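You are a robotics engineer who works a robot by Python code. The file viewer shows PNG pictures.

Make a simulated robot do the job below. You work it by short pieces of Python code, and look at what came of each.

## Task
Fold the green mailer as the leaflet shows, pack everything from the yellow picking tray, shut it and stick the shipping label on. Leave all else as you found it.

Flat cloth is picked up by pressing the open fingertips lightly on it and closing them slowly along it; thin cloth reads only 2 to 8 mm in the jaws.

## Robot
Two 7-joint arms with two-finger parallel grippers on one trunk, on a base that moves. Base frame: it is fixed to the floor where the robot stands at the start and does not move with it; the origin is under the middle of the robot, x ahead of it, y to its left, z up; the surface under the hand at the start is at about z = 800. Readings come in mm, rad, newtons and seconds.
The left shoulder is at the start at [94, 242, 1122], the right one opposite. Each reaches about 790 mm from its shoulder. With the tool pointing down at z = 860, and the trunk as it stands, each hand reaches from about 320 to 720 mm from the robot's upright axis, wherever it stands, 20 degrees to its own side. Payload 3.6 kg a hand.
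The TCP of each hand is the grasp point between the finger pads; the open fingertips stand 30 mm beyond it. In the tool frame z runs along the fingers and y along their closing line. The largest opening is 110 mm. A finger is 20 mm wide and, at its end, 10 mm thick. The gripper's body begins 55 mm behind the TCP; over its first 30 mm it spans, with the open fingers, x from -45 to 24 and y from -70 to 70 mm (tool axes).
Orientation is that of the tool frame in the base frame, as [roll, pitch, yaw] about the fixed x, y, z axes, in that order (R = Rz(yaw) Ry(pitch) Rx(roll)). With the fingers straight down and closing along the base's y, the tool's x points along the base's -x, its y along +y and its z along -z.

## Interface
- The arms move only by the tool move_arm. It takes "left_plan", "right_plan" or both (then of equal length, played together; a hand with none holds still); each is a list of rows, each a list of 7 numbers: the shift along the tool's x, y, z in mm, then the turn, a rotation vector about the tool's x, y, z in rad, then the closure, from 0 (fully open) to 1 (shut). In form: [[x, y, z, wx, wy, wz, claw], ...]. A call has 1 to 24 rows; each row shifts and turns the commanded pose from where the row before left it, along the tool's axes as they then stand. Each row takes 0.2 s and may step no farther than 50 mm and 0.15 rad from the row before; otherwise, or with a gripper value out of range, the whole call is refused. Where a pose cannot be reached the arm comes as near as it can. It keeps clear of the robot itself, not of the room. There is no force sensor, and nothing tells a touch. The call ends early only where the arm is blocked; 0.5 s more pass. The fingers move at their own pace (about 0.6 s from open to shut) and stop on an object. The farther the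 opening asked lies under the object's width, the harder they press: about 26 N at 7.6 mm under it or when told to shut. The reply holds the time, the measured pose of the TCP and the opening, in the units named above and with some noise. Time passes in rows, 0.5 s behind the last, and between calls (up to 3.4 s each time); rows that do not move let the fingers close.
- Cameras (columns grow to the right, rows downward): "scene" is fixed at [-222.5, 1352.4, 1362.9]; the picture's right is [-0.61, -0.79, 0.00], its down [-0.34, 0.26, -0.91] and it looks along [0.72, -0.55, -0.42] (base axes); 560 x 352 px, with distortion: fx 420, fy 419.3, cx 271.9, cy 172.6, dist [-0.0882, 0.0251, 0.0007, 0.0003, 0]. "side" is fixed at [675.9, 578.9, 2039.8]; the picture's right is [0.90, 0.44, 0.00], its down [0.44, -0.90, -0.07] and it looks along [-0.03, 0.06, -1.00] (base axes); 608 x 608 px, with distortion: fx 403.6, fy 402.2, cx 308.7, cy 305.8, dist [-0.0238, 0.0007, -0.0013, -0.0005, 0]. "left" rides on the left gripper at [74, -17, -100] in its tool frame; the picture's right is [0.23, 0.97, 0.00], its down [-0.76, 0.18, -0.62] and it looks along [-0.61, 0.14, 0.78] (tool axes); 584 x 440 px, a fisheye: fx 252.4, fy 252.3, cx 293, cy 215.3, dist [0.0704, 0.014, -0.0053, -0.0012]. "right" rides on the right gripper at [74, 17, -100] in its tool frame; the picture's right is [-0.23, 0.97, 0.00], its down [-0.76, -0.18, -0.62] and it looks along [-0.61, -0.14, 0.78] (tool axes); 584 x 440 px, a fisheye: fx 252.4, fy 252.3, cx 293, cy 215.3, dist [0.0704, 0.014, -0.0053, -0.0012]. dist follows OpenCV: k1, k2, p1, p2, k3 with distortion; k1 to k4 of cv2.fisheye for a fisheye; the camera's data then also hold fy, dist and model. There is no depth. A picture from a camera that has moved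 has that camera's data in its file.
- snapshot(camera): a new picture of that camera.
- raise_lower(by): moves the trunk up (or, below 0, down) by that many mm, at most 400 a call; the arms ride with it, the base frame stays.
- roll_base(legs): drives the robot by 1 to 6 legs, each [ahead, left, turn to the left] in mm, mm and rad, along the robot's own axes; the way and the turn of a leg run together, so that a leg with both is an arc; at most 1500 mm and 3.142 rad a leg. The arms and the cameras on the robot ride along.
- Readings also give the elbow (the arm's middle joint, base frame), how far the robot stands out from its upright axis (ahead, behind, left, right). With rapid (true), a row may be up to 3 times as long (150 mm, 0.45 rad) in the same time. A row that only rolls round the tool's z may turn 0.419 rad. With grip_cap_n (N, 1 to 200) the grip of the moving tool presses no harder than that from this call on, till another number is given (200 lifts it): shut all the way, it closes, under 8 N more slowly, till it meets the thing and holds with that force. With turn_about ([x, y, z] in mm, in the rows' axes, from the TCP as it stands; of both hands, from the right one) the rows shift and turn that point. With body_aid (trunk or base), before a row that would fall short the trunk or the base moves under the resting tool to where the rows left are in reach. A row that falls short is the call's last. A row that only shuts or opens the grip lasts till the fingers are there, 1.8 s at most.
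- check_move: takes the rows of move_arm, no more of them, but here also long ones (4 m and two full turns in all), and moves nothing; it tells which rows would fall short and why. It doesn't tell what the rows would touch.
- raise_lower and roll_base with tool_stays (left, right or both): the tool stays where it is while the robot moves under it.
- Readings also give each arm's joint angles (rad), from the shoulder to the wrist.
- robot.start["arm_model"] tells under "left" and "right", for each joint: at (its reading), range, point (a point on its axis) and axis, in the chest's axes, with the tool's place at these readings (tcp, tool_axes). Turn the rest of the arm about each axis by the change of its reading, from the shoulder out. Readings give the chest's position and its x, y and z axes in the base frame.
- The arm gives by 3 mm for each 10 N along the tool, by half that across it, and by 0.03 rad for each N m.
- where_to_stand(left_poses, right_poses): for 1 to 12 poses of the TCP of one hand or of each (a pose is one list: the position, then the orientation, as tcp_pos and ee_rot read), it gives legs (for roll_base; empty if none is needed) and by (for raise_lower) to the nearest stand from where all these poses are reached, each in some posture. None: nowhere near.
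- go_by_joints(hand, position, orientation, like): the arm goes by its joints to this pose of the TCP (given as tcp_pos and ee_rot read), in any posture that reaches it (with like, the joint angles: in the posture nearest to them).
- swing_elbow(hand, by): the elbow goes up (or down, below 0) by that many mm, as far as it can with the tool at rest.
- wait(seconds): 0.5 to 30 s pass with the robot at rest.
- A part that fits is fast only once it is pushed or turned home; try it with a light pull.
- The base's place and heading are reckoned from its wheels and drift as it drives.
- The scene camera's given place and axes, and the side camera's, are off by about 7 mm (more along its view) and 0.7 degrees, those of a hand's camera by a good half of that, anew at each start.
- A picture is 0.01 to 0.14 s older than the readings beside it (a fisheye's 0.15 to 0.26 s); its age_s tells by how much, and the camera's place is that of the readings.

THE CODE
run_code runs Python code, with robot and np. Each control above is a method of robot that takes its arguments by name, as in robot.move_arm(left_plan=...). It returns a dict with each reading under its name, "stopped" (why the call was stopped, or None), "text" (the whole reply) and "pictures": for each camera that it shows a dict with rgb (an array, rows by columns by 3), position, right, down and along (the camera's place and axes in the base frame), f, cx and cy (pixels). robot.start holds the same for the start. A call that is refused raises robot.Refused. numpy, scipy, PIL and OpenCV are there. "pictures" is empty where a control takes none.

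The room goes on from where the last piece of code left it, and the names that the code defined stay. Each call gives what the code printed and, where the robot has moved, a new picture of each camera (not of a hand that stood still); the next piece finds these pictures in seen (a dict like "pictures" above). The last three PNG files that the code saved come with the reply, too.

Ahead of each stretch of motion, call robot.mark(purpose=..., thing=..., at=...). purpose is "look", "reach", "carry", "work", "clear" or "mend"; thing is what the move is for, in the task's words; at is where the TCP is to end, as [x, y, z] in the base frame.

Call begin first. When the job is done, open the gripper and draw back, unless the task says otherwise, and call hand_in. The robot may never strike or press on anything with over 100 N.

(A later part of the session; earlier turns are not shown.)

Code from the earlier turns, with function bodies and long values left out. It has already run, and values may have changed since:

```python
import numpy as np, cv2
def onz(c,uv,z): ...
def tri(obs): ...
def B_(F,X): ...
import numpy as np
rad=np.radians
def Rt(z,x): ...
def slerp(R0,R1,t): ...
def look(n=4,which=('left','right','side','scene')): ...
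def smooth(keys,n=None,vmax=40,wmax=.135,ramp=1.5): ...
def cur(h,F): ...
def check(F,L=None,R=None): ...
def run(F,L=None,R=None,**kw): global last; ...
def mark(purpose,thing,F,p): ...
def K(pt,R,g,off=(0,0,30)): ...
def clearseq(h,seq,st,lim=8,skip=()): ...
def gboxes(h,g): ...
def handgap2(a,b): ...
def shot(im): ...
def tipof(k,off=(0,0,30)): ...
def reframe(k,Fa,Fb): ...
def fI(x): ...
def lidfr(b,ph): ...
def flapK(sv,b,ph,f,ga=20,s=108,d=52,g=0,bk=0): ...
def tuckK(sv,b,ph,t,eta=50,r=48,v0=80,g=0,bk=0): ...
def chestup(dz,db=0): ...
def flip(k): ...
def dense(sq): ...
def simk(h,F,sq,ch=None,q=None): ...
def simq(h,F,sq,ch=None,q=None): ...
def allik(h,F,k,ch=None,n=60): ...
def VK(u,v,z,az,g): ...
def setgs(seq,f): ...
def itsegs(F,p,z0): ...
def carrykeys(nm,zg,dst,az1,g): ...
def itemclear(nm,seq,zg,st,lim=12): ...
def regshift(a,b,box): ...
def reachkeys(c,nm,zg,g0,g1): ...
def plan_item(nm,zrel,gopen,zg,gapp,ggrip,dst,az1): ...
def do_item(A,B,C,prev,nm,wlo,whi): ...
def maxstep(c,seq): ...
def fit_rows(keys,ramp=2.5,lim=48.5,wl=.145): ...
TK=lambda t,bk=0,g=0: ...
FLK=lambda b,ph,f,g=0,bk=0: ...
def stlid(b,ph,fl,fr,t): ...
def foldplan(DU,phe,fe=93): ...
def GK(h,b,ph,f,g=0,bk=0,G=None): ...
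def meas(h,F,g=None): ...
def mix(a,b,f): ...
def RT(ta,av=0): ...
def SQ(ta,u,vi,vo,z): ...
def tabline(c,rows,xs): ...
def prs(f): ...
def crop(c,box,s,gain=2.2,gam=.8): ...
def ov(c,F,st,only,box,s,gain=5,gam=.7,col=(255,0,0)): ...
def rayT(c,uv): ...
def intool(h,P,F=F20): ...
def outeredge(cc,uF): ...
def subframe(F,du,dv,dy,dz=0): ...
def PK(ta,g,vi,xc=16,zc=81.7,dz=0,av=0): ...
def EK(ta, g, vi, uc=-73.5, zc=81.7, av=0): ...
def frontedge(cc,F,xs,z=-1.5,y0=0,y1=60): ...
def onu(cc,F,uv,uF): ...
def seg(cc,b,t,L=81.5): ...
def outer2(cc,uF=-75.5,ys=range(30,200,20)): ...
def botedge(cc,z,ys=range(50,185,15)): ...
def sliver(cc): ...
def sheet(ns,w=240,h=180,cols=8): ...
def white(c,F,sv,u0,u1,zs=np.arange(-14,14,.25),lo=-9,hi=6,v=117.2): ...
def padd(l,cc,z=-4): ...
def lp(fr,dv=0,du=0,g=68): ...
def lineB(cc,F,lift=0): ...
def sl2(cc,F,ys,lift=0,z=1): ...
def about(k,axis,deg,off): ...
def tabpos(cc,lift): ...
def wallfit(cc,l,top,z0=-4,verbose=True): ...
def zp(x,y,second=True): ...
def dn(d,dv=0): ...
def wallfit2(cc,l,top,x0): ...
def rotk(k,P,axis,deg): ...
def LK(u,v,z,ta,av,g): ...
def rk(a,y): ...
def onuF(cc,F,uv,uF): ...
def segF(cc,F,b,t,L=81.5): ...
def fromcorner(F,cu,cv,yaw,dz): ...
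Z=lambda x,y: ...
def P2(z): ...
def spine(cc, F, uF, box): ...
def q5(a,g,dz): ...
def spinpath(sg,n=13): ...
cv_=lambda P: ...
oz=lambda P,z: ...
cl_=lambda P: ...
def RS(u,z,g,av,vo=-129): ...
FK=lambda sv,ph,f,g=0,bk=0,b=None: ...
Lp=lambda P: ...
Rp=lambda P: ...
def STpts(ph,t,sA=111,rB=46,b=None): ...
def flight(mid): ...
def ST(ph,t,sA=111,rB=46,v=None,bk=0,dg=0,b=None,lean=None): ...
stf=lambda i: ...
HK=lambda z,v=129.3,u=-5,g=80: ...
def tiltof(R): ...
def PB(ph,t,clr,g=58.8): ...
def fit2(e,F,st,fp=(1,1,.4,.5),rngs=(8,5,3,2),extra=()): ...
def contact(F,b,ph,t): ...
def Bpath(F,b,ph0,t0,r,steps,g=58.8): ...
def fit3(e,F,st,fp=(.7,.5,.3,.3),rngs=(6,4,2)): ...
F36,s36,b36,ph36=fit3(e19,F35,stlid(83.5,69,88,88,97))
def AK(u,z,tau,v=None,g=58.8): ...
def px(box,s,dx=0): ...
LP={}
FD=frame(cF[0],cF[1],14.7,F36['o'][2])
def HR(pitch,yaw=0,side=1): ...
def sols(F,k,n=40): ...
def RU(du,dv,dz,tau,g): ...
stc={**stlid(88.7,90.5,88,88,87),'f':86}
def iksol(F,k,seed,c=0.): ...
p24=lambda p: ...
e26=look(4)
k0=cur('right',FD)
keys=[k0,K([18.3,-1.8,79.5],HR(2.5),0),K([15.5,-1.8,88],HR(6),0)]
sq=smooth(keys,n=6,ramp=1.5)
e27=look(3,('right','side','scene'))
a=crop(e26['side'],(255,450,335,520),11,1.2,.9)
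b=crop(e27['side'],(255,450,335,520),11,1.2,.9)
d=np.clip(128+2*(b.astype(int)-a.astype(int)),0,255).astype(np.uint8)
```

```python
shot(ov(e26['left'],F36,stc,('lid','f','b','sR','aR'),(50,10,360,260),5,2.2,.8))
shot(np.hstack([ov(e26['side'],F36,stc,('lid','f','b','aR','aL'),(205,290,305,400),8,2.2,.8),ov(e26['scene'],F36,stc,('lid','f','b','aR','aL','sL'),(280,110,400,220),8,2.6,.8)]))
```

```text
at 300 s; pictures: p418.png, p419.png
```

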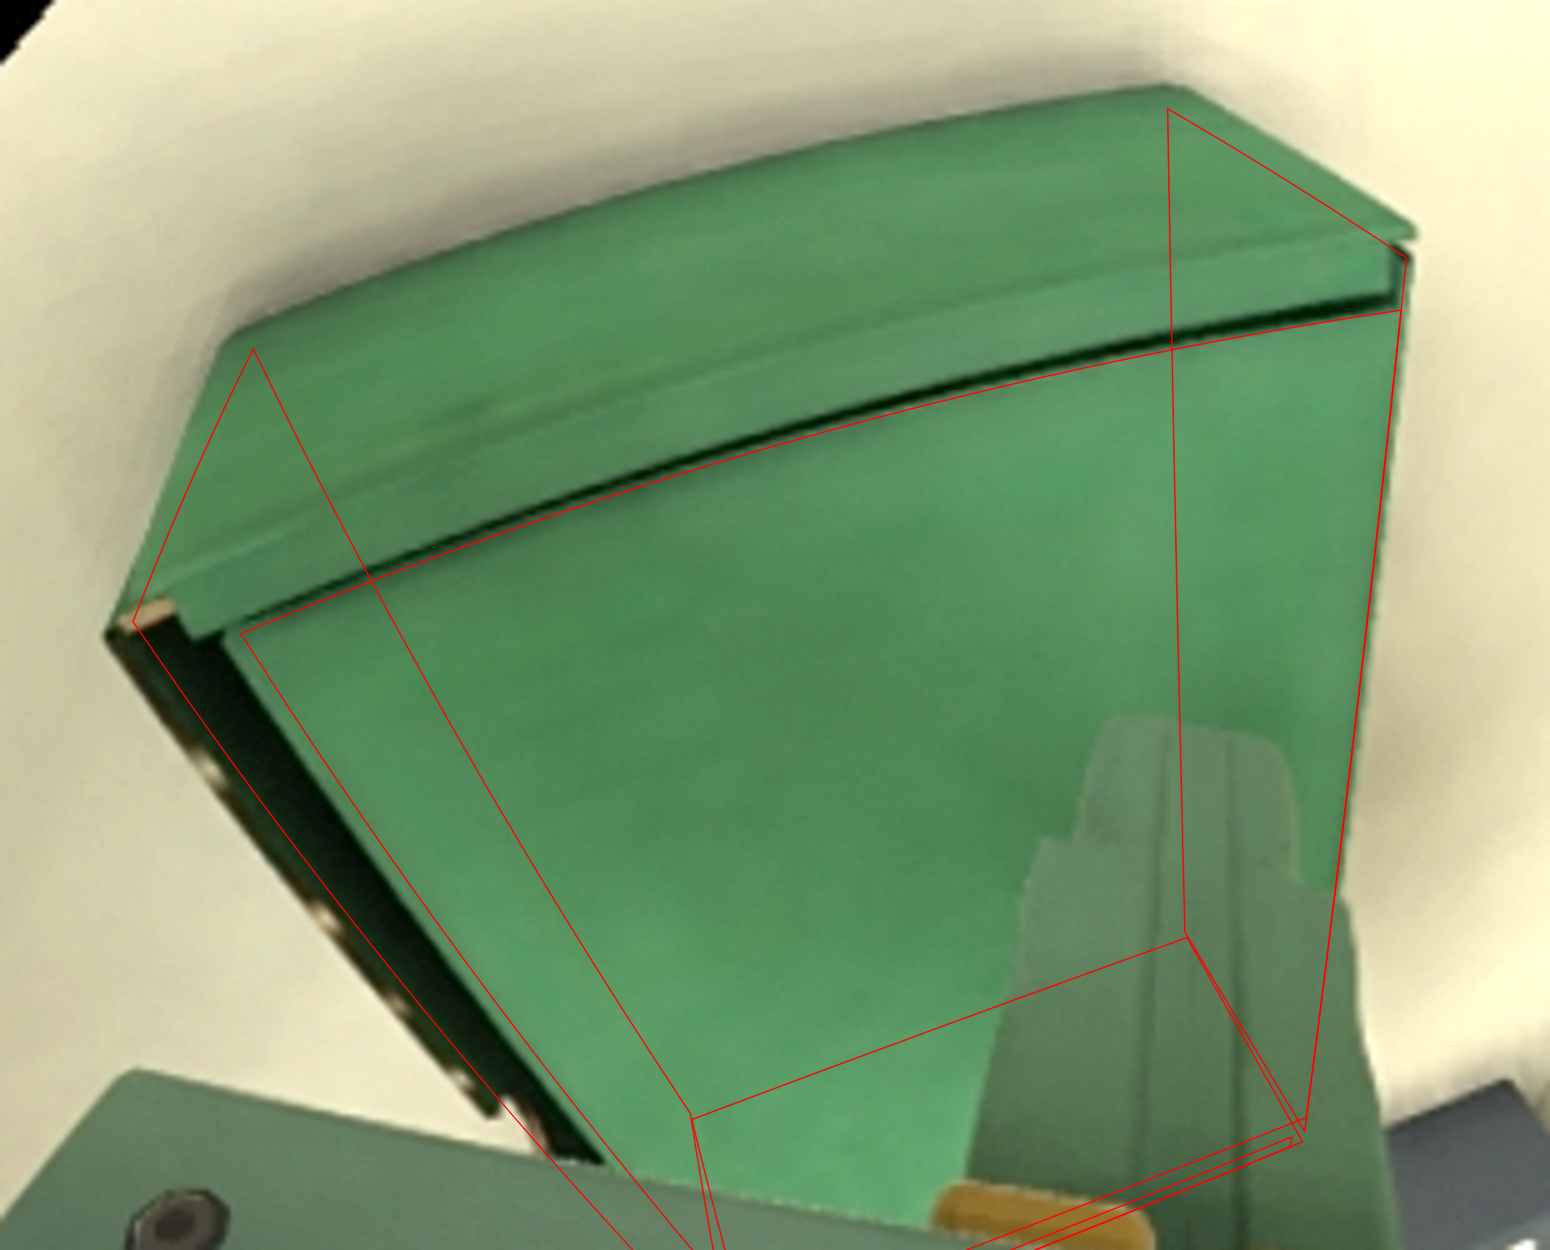

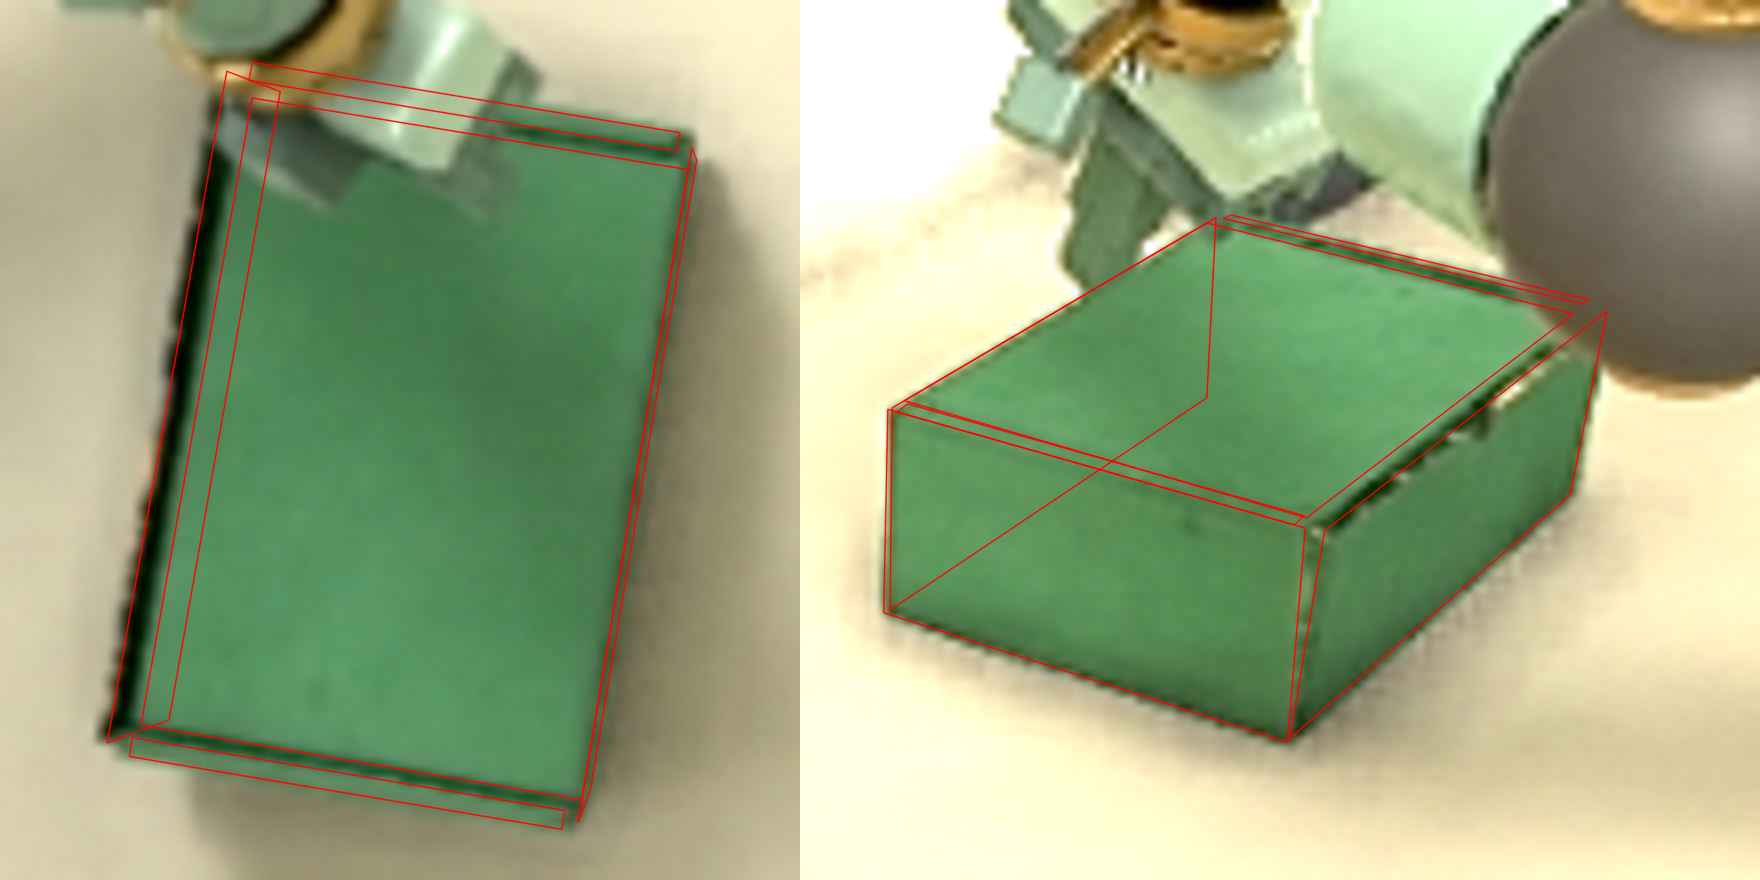

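```python
zl=F36['o'][2]+80.5
def P(c,box,s,xy,z=zl): return B_(F36,onz(c,(np.array(xy,float)+.5)/s-.5+np.array(box[:2]),z)).round(1)
print('left cam lid edges',P(e26['left'],(50,10),5,[(218,636),(420,915),(603,1160),(1412,300),(1380,600),(1350,860),(800,428)]))
print('side cam',P(e26['side'],(205,290),8,[(128,722),(175,455),(225,170),(585,800),(640,480),(695,165),(350,770),(600,148)]))
big=look(12,('scene','side'))
shot(crop(big['scene'],(0,105,240,325),7,1.25,.9))
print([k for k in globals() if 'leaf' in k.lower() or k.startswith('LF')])
```

```text
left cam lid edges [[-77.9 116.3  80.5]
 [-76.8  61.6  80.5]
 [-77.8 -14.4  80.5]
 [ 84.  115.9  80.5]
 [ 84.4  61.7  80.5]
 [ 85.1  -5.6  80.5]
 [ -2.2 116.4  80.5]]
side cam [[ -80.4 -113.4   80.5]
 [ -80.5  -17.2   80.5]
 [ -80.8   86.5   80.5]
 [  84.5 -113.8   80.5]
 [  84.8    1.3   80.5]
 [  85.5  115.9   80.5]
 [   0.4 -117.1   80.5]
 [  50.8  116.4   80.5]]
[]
at 300 s; pictures: p420.png
```

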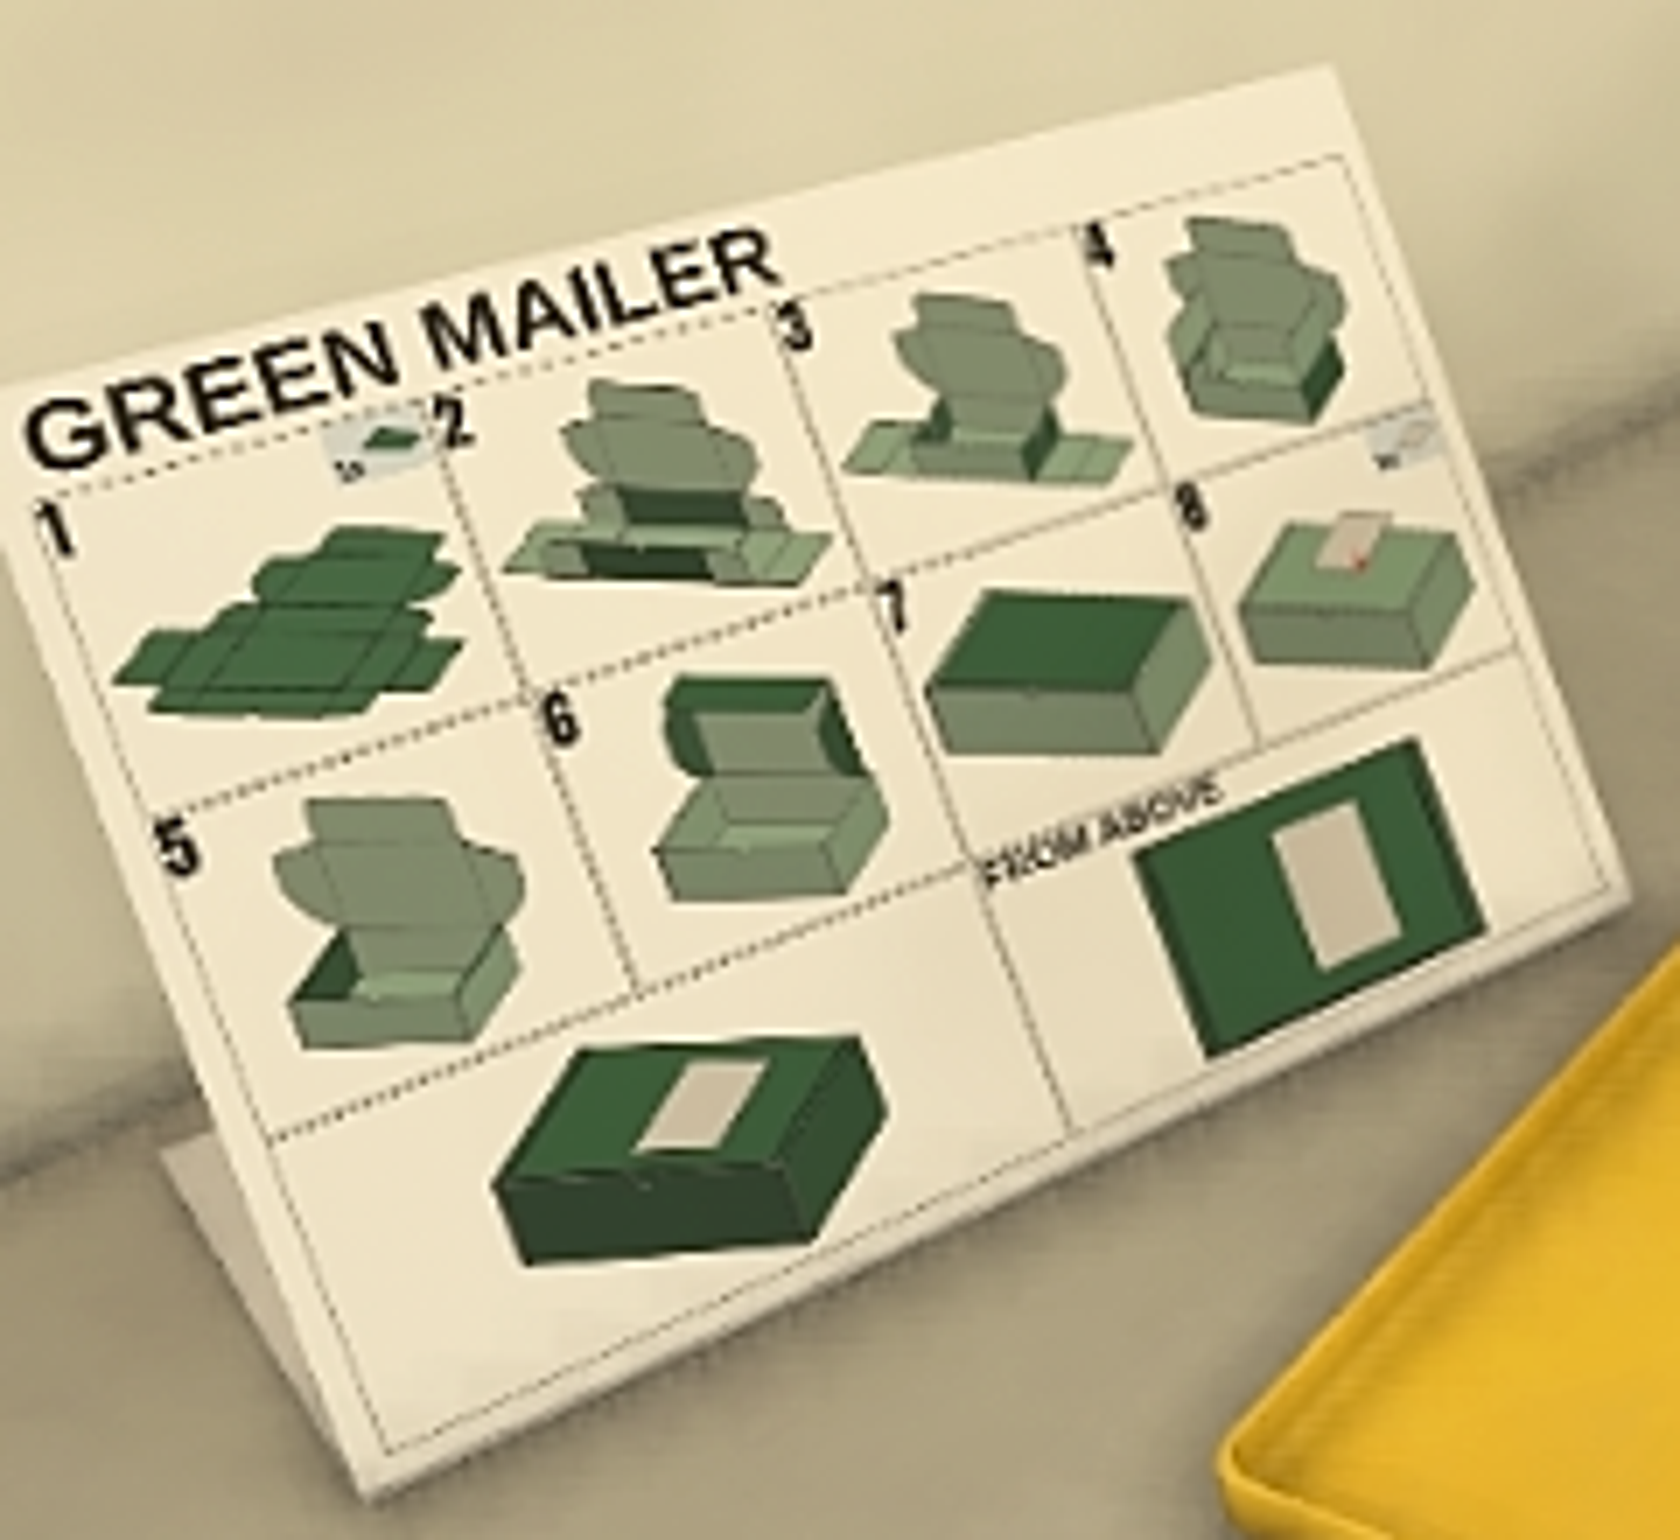

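```python
src=np.float32([(1131,853),(1416,737),(1489,930),(1208,1060)]); dst=np.float32([(84,126.5),(84,-126.5),(-84,-126.5),(-84,126.5)])
Hh=cv2.getPerspectiveTransform(src,dst)
lab=cv2.perspectiveTransform(np.float32([[(1271,831),(1351,799),(1403,935),(1323,971)]]),Hh)[0]; print(lab.round(1),lab.mean(0))
# label in the tool frame (from the dispenser measurement)
k0=cur('right',F36); print(tipof(k0), tipof(meas('right',F36)))
hov=K([-42,-19,165],HR(4),0)
keys=[k0,reframe(K([-2,8,125],HR(4),0),FD,F36),K([22,-250,170],HR(3),0),hov]
print([tipof(k) for k in keys])
sq=fit_rows(keys,2.5); print(len(sq),[tuple(tipof(k)) for k in sq])
print(simq('right',F36,[k0]+sq)); check(F36,R=sq)
print(handgap2(cur('left',F36),hov))
```

```text
[[ 58.5  16.5]
 [ 57.6 -55.1]
 [-58.8 -55.7]
 [-58.5  16.9]] [ -0.3  -19.34]
[ 122.  -375.8   88. ] [ 122.2 -378.1   86.3]
[array([ 122. , -375.8,   88. ]), array([ 104.8, -365.4,  125. ]), array([  22., -250.,  170.]), array([-42., -19., 165.])]
13 [(np.float64(118.8), np.float64(-374.5), np.float64(96.4)), (np.float64(108.8), np.float64(-368.3), np.float64(119.3)), (np.float64(88.0), np.float64(-349.4), np.float64(140.0)), (np.float64(62.9), np.float64(-318.6), np.float64(156.0)), (np.float64(38.6), np.float64(-282.0), np.float64(166.6)), (np.float64(20.1), np.float64(-245.7), np.float64(170.0)), (np.float64(5.5), np.float64(-210.4), np.float64(169.9)), (np.float64(-8.2), np.float64(-173.5), np.float64(169.6)), (np.float64(-20.4), np.float64(-135.1), np.float64(169.1)), (np.float64(-30.6), np.float64(-95.1), np.float64(168.1)), (np.float64(-38.1), np.float64(-53.5), np.float64(166.7)), (np.float64(-41.2), np.float64(-27.7), np.float64(165.5)), (np.float64(-42.0), np.float64(-19.0), np.float64(165.0))]
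('1:q3 0.64 | 2:q3 0.67 | 3:q7 0.64 | 4:q7 0.61 | 5:q7 0.61 | 6:q4 0.55 | 7:q4 0.52 | 8:q4 0.51 | 9:q4 0.53 | 10:q4 0.58 | 11:q2 0.58 | 12:q2 0.50 | 13:q2 0.47', array([ 1.54,  0.07, -1.8 ,  1.77,  0.53, -2.11, -2.22]))
right 13 rows, max step 45.0 0.021
every row is in reach
{'cam/body': 72, 'fing+/motor': 94, 'tip+/motor': 95}
at 300 s; pictures: scene, side
```

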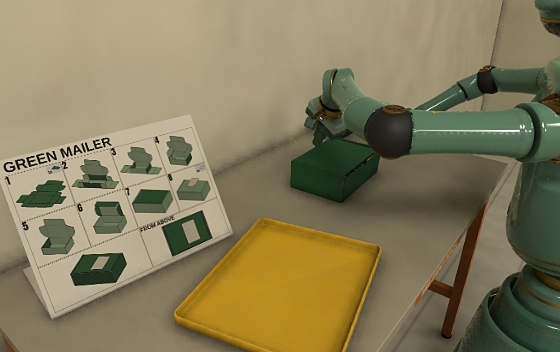

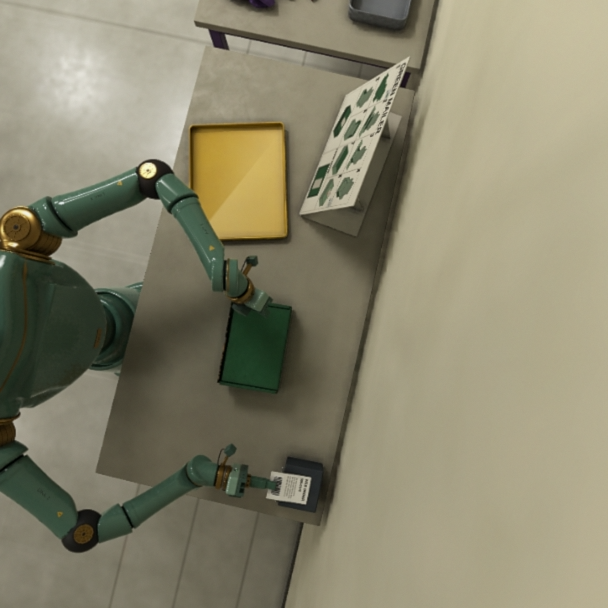

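```python
hov=K([-38,-19,172],HR(4),0)
keys=[k0,reframe(K([-2,8,127],HR(4),0),FD,F36),K([22,-250,175],HR(3),0),hov]
sq=fit_rows(keys,3); print(len(sq),maxstep(k0,sq)); print(handgap2(cur('left',F36),hov))
mark('carry','shipping label',F36,hov[0])
run(F36,R=sq)
e28=look(4)
shot(np.hstack([crop(e28['right'],(0,0,584,440),1.6,1.3,.9),crop(e28['left'],(0,0,584,440),1.6,1.3,.9)]))
shot(np.hstack([crop(e28['side'],(185,280,315,405),7,1.2,.9),crop(e28['scene'],(280,95,405,220),7,1.4,.9)]))
```

```text
13 (np.float64(48.04526274320545), np.float64(0.01749058556988313))
{'cam/body': 68, 'tip+/motor': 92, 'fing+/motor': 92}
left tip [ 22.2  93.4 139.9] err [0.2 1.5 1.8] [-0.3  0.1  0.2] gap 0.1 q [ 1.73  0.72 -1.47  1.56  1.78 -1.32 -0.6 ] elb [-276.  359.  317.]
right tip [-37.4 -18.8 171.3] err [ 0.6  0.2 -0.8] [ 0.1 -0.1 -0.1] gap 0.2 q [ 1.45  0.09 -1.69  1.77  0.42 -2.06 -2.37] elb [-257. -311.  218.]
t 303.4 chest [32.4, 273.9, 1127.1]
at 303 s; pictures: scene, right, side, p421.png, p422.png
```

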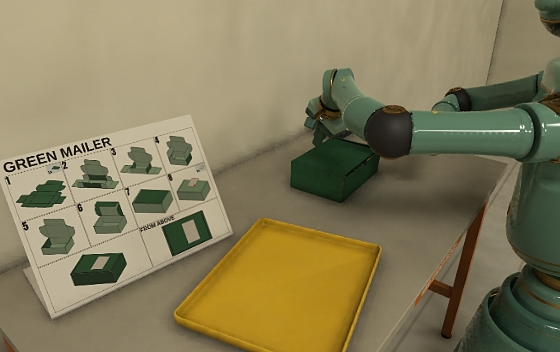

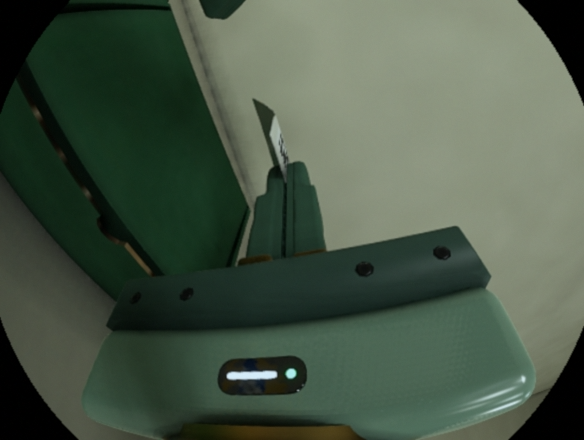

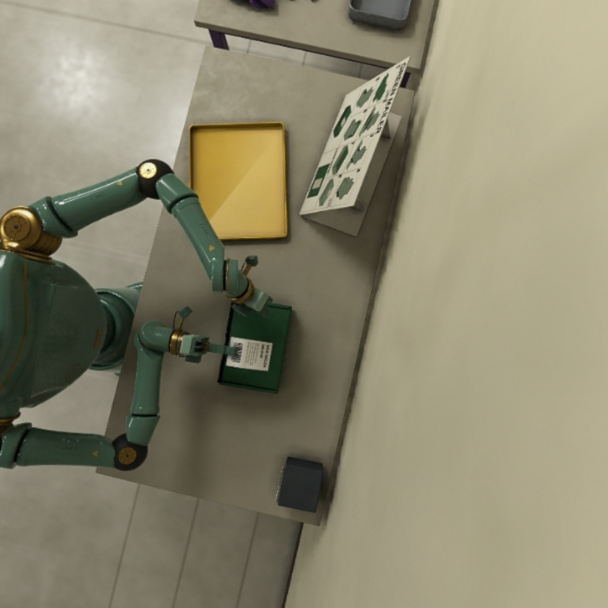

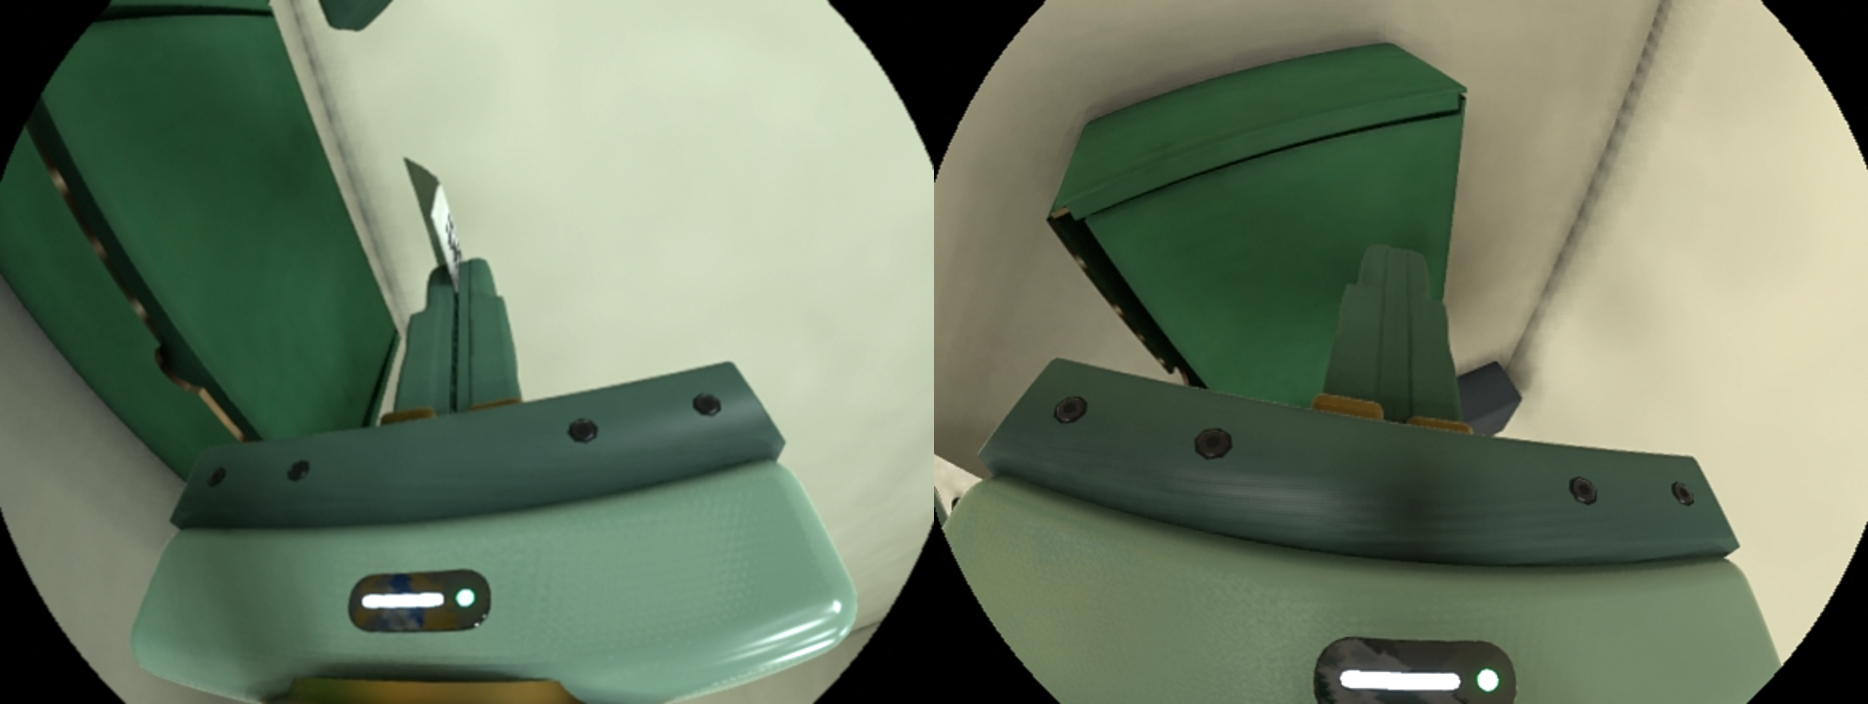

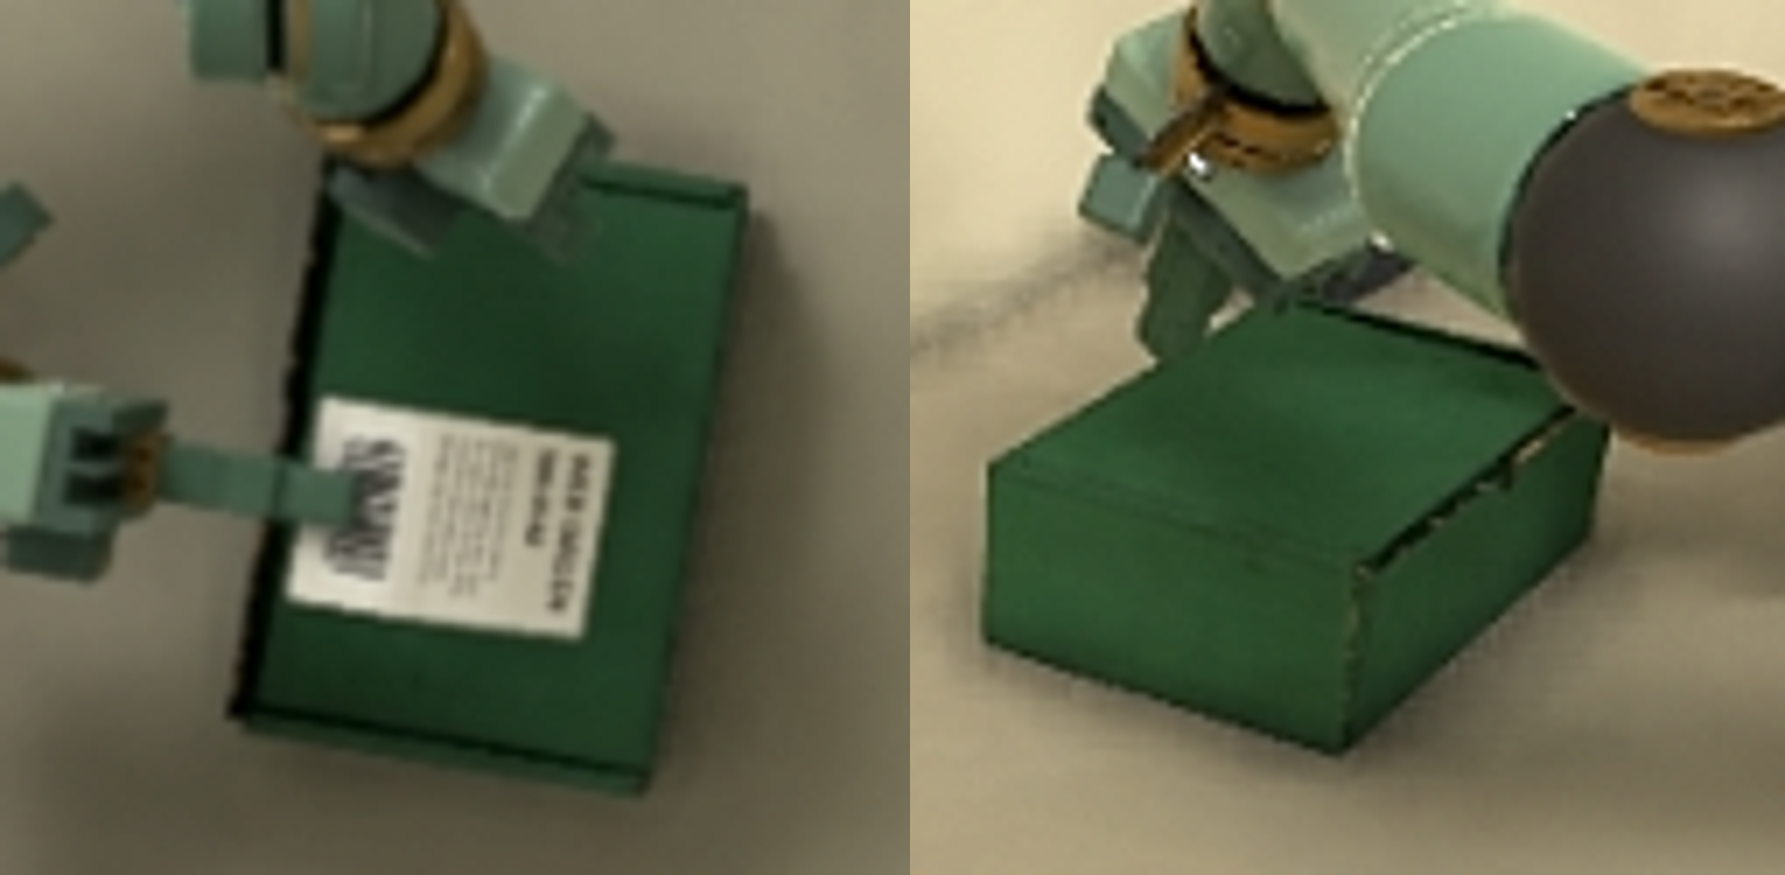

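```python
shot(np.hstack([crop(e28['right'],(235,85,315,185),9,1.1,1),crop(e28['side'],(218,326,282,376),18,1.1,1)]))
def px(box,s,xy): return (np.array(xy,float)+.5)/s-.5+np.array(box[:2])
def quad(c,box,thr=None):
    g=c['rgb'][box[1]:box[3],box[0]:box[2]].astype(np.float32); g=g.min(2)
    g=cv2.resize(g,None,fx=10,fy=10,interpolation=cv2.INTER_CUBIC); return g
```

```text
at 303 s; pictures: p423.png
```

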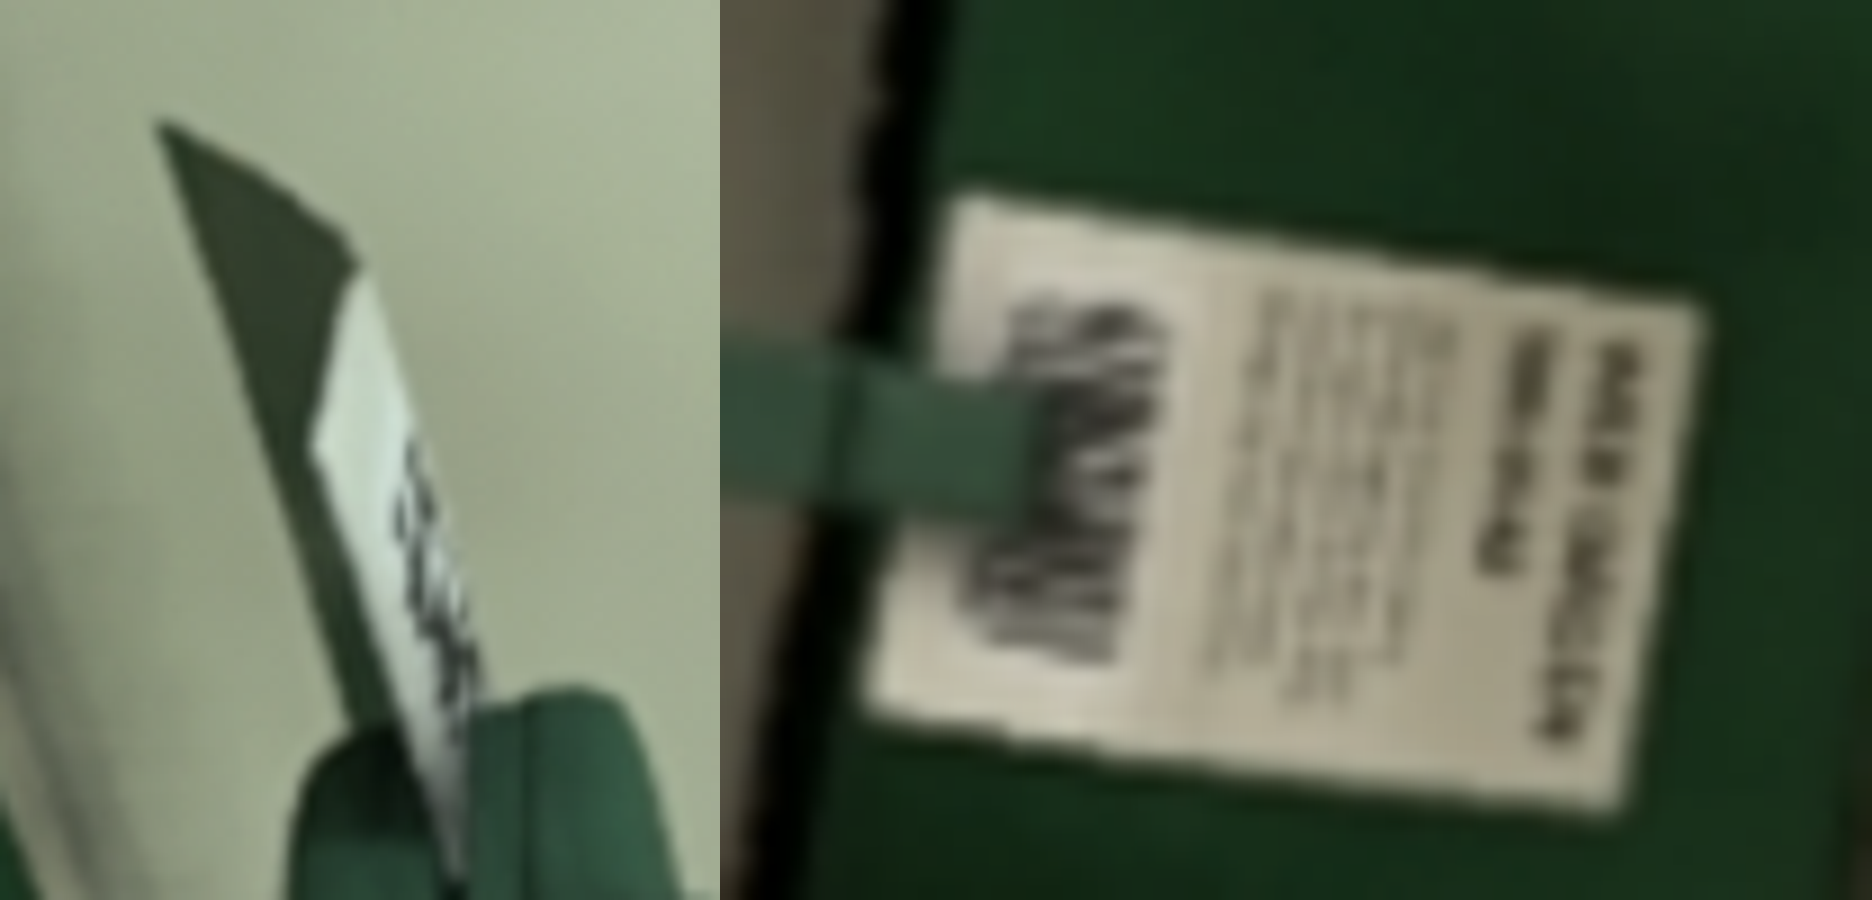

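```python
rb=(235,85);sb=(218,326)
S={'FL':(955-720,190),'BL':(1708-720,305),'BR':(1625-720,818),'FR':(858-720,714)}
Rr={'FL':(305,450),'BL':(152,112)}
for k in Rr:
    X,e=tri([(e28['right'],px(rb,9,Rr[k])),(e28['side'],px(sb,18,S[k]))]); print(k,B_(F36,X).round(1),np.round(e,1))
for k,z in (('FL',173),('FR',173),('BL',138),('BR',138)):
    print(k,B_(F36,onz(e28['side'],px(sb,18,S[k]),F36['o'][2]+z)).round(1))
print('tip',B_(F36,onz(e28['side'],px(sb,18,(1035-720,462)),F36['o'][2]+181)).round(1))
shot(ov(e28['right'],F36,stc,('lid','f','b','aR','aL'),(0,0,330,330),4,2.2,.8))
```

```text
FL [-56.7  17.4 171.5] [0.1 0.1]
BL [ 52.3  17.4 139.7] [0.3 0.3]
FL [[-56.4  17.5 173. ]]
FR [[-57.  -60.1 173. ]]
BL [[ 52.2  17.7 138. ]]
BR [[ 52.9 -60.4 138. ]]
tip [[-36.5 -19.1 181. ]]
at 303 s; pictures: p424.png
```

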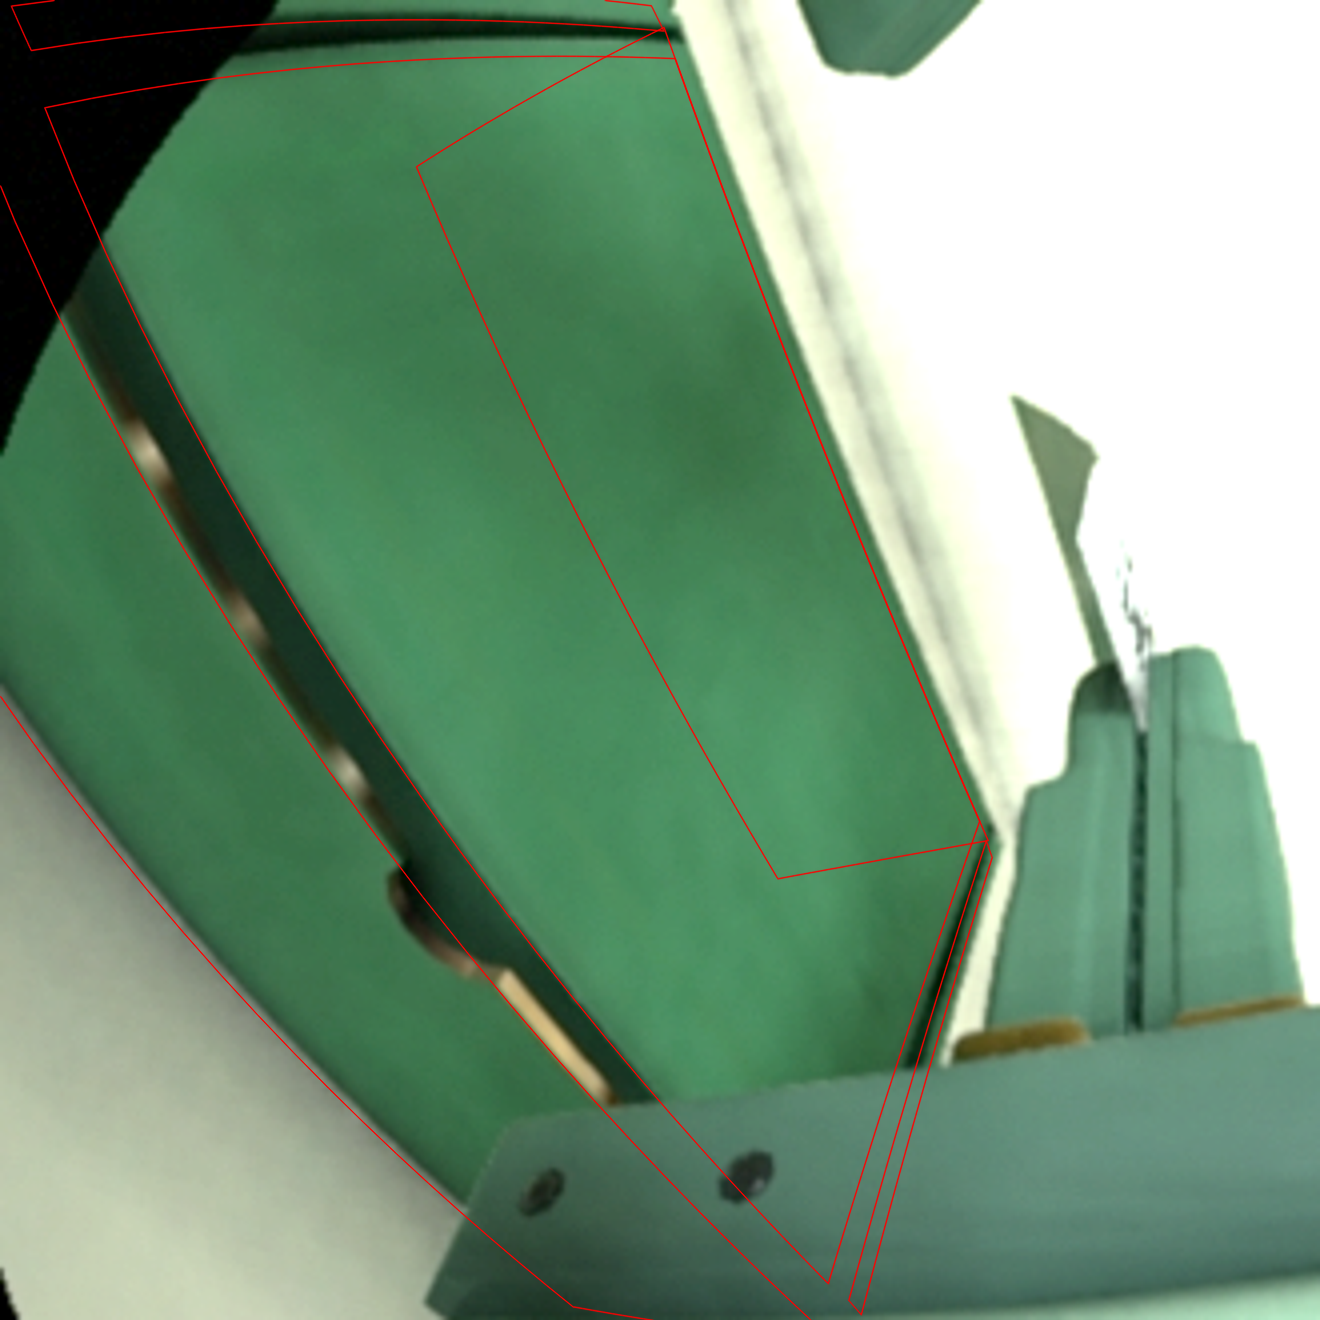

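```python
def RS(a,lat=0): return Rt([np.sin(rad(a)),-np.sin(rad(lat)),-np.cos(rad(a))],[0,1,0])
r0=cur('right',F36); l0=cur('left',F36)
rk=[r0,K([-33,-17.3,137],HR(4),0),K([-31.3,-17,114],HR(4.5),0),K([-34.4,-17,103.5],HR(8),0),K([-36.6,-17,95.5],HR(11),0)]
ra=smooth(rk[:3],n=6,ramp=2.5); rb_=smooth(rk[2:],n=5,ramp=1.5); Rq=ra+rb_
for k in Rq: print(tipof(k), round(float(np.hypot(59-tipof(k)[0]-.6,tipof(k)[2]-.8-81)),1))
for a,lat in ((25,0),(22,0),(20,5),(25,8)):
    lk=[l0,K([45,45,132],slerp(l0[1],RS(a,lat),.55),0),K([58,-19,108],RS(a,lat),0)]
    Lq=[l0]*3+smooth(lk,n=8,ramp=2.5)
    ext=[K([58,-19,84],RS(a,lat),0),K([0,-19,83],RS(a*.75,lat),0),K([-52,-19,82],RS(12,lat),0)]
    print(a,lat,simq('left',F36,[l0]+Lq[3:]+ext))
    print([min(handgap2(x,y).values()) for x,y in zip(Lq,Rq)])
print(simq('right',F36,[r0]+Rq))
clearseq('right',Rq,stc,8)
print(gboxes('left',0))
```

```text
[-37.4 -18.8 168.8] 129.4
[-35.8 -18.2 159.3] 122.0
[-33.7 -17.5 143.2] 110.7
[-32.1 -17.1 127.1] 101.2
[-31.5 -17.  117.3] 96.7
[-31.3 -17.  114. ] 95.3
[-31.9 -17.  112.1] 95.2
[-33.5 -17.  106.8] 95.2
[-34.9 -17.  101.7] 95.4
[-36.2 -17.   97. ] 95.8
[-36.6 -17.   95.5] 96.0
25 0 ('1:q4 0.97 | 2:q4 1.00 | 3:q2 0.95 | 4:q2 0.85 | 5:q2 0.76 | 6:q2 0.66 | 7:q2 0.60 | 8:q2 0.58 | 9:q2 0.57 | 10:q2 0.65 | 11:q2 0.70', array([ 1.67,  0.3 , -1.5 ,  1.48,  1.85, -1.85,  0.22]))
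[68, 68, 69, 71, 75, 68, 52, 47, 45, 44, 43]
22 0 ('1:q4 0.97 | 2:q4 1.01 | 3:q2 0.94 | 4:q2 0.84 | 5:q2 0.74 | 6:q2 0.64 | 7:q2 0.57 | 8:q2 0.55 | 9:q2 0.55 | 10:q2 0.64 | 11:q2 0.70', array([ 1.67,  0.3 , -1.5 ,  1.48,  1.85, -1.85,  0.22]))
[68, 68, 69, 71, 76, 70, 55, 51, 50, 49, 49]
20 5 ('1:q4 0.97 | 2:q4 1.02 | 3:q2 0.93 | 4:q2 0.84 | 5:q2 0.75 | 6:q2 0.66 | 7:q2 0.60 | 8:q2 0.58 | 9:q2 0.58 | 10:q2 0.68 | 11:q2 0.75', array([ 1.63,  0.35, -1.46,  1.52,  1.82, -1.77,  0.16]))
[68, 68, 69, 71, 77, 71, 59, 55, 54, 53, 52]
25 8 ('1:q4 0.97 | 2:q4 1.01 | 3:q2 0.96 | 4:q2 0.88 | 5:q2 0.80 | 6:q2 0.72 | 7:q2 0.68 | 8:q2 0.66 | 9:q2 0.66 | 10:q2 0.74 | 11:q2 0.78', array([ 1.62,  0.38, -1.44,  1.54,  1.81, -1.72,  0.12]))
[68, 68, 69, 71, 76, 71, 56, 49, 45, 43, 43]
('1:q2 0.48 | 2:q2 0.47 | 3:q2 0.46 | 4:q2 0.45 | 5:q2 0.45 | 6:q2 0.45 | 7:q2 0.45 | 8:q2 0.45 | 9:q2 0.45 | 10:q2 0.45 | 11:q2 0.45', array([ 1.46,  0.05, -1.84,  1.66,  0.5 , -1.97, -2.24]))
right 9 ['lid:fing-:8']
right 10 ['lid:tip-:7', 't:fing-:8']
{'tip+': ((0, 5.0, 15), (10, 5, 15)), 'fing+': ((0, 8.0, -27.5), (11, 8, 27.5)), 'tip-': ((0, -5.0, 15), (10, 5, 15)), 'fing-': ((0, -8.0, -27.5), (11, 8, 27.5)), 'body': ((0, 0, -85), (25, 71, 30)), 'motor': ((-23, 0, -80), (23, 28, 25)), 'cam': ((81, -19, -109), (20, 20, 20)), 'strut': ((45, -13.299999999999999, -122), (25, 10, 12)), 'neck': ((0, 0, -140), (38, 38, 28))}
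at 303 s; pictures: none, as the robot has not moved
```

```python
lk=[l0,K([46,45,132],slerp(l0[1],RS(20),.55),0),K([60,-19,104],RS(20),0)]
Lq=[l0]*3+smooth(lk,n=8,ramp=2.5)
print([tuple(tipof(k)) for k in Lq]); check(F36,L=Lq,R=Rq)
mark('carry','shipping label',F36,Rq[-1][0])
run(F36,L=Lq,R=Rq)
e29=look(4)
shot(np.hstack([crop(e29['right'],(100,0,420,300),3,1.3,.9),crop(e29['left'],(100,0,420,300),3,1.3,.9)]))
shot(np.hstack([crop(e29['side'],(185,280,315,405),7,1.2,.9),crop(e29['scene'],(280,95,405,220),7,1.4,.9)]))
```

```text
[(np.float64(22.0), np.float64(92.0), np.float64(138.0)), (np.float64(22.0), np.float64(92.0), np.float64(138.0)), (np.float64(22.0), np.float64(92.0), np.float64(138.0)), (np.float64(24.3), np.float64(88.6), np.float64(137.8)), (np.float64(30.8), np.float64(78.1), np.float64(137.0)), (np.float64(40.2), np.float64(60.0), np.float64(134.5)), (np.float64(47.3), np.float64(40.8), np.float64(131.2)), (np.float64(53.1), np.float64(20.3), np.float64(124.5)), (np.float64(57.6), np.float64(-1.2), np.float64(114.1)), (np.float64(59.5), np.float64(-14.5), np.float64(106.6)), (np.float64(60.0), np.float64(-19.0), np.float64(104.0))]
left 11 rows, max step 25.5 0.084
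right 11 rows, max step 16.2 0.031
every row is in reach
left tip [ 59.5 -17.5 106. ] err [-0.6  1.5  1.9] [-0.2 -0.2  0.3] gap 0.1 q [ 1.78  0.13 -1.62  0.99  1.78 -1.56 -0.18] elb [-220.  185.  324.]
right tip [-35.9 -17.4  95. ] err [ 0.7 -0.5 -0.5] [-0.1 -0.   0.2] gap 0.2 q [ 1.38  0.07 -1.76  1.66  0.4  -1.95 -2.34] elb [-263. -303.  198.]
t 306.1 chest [32.5, 273.7, 1127.1]
at 306 s; pictures: scene, right, left, side, p425.png, p426.png
```

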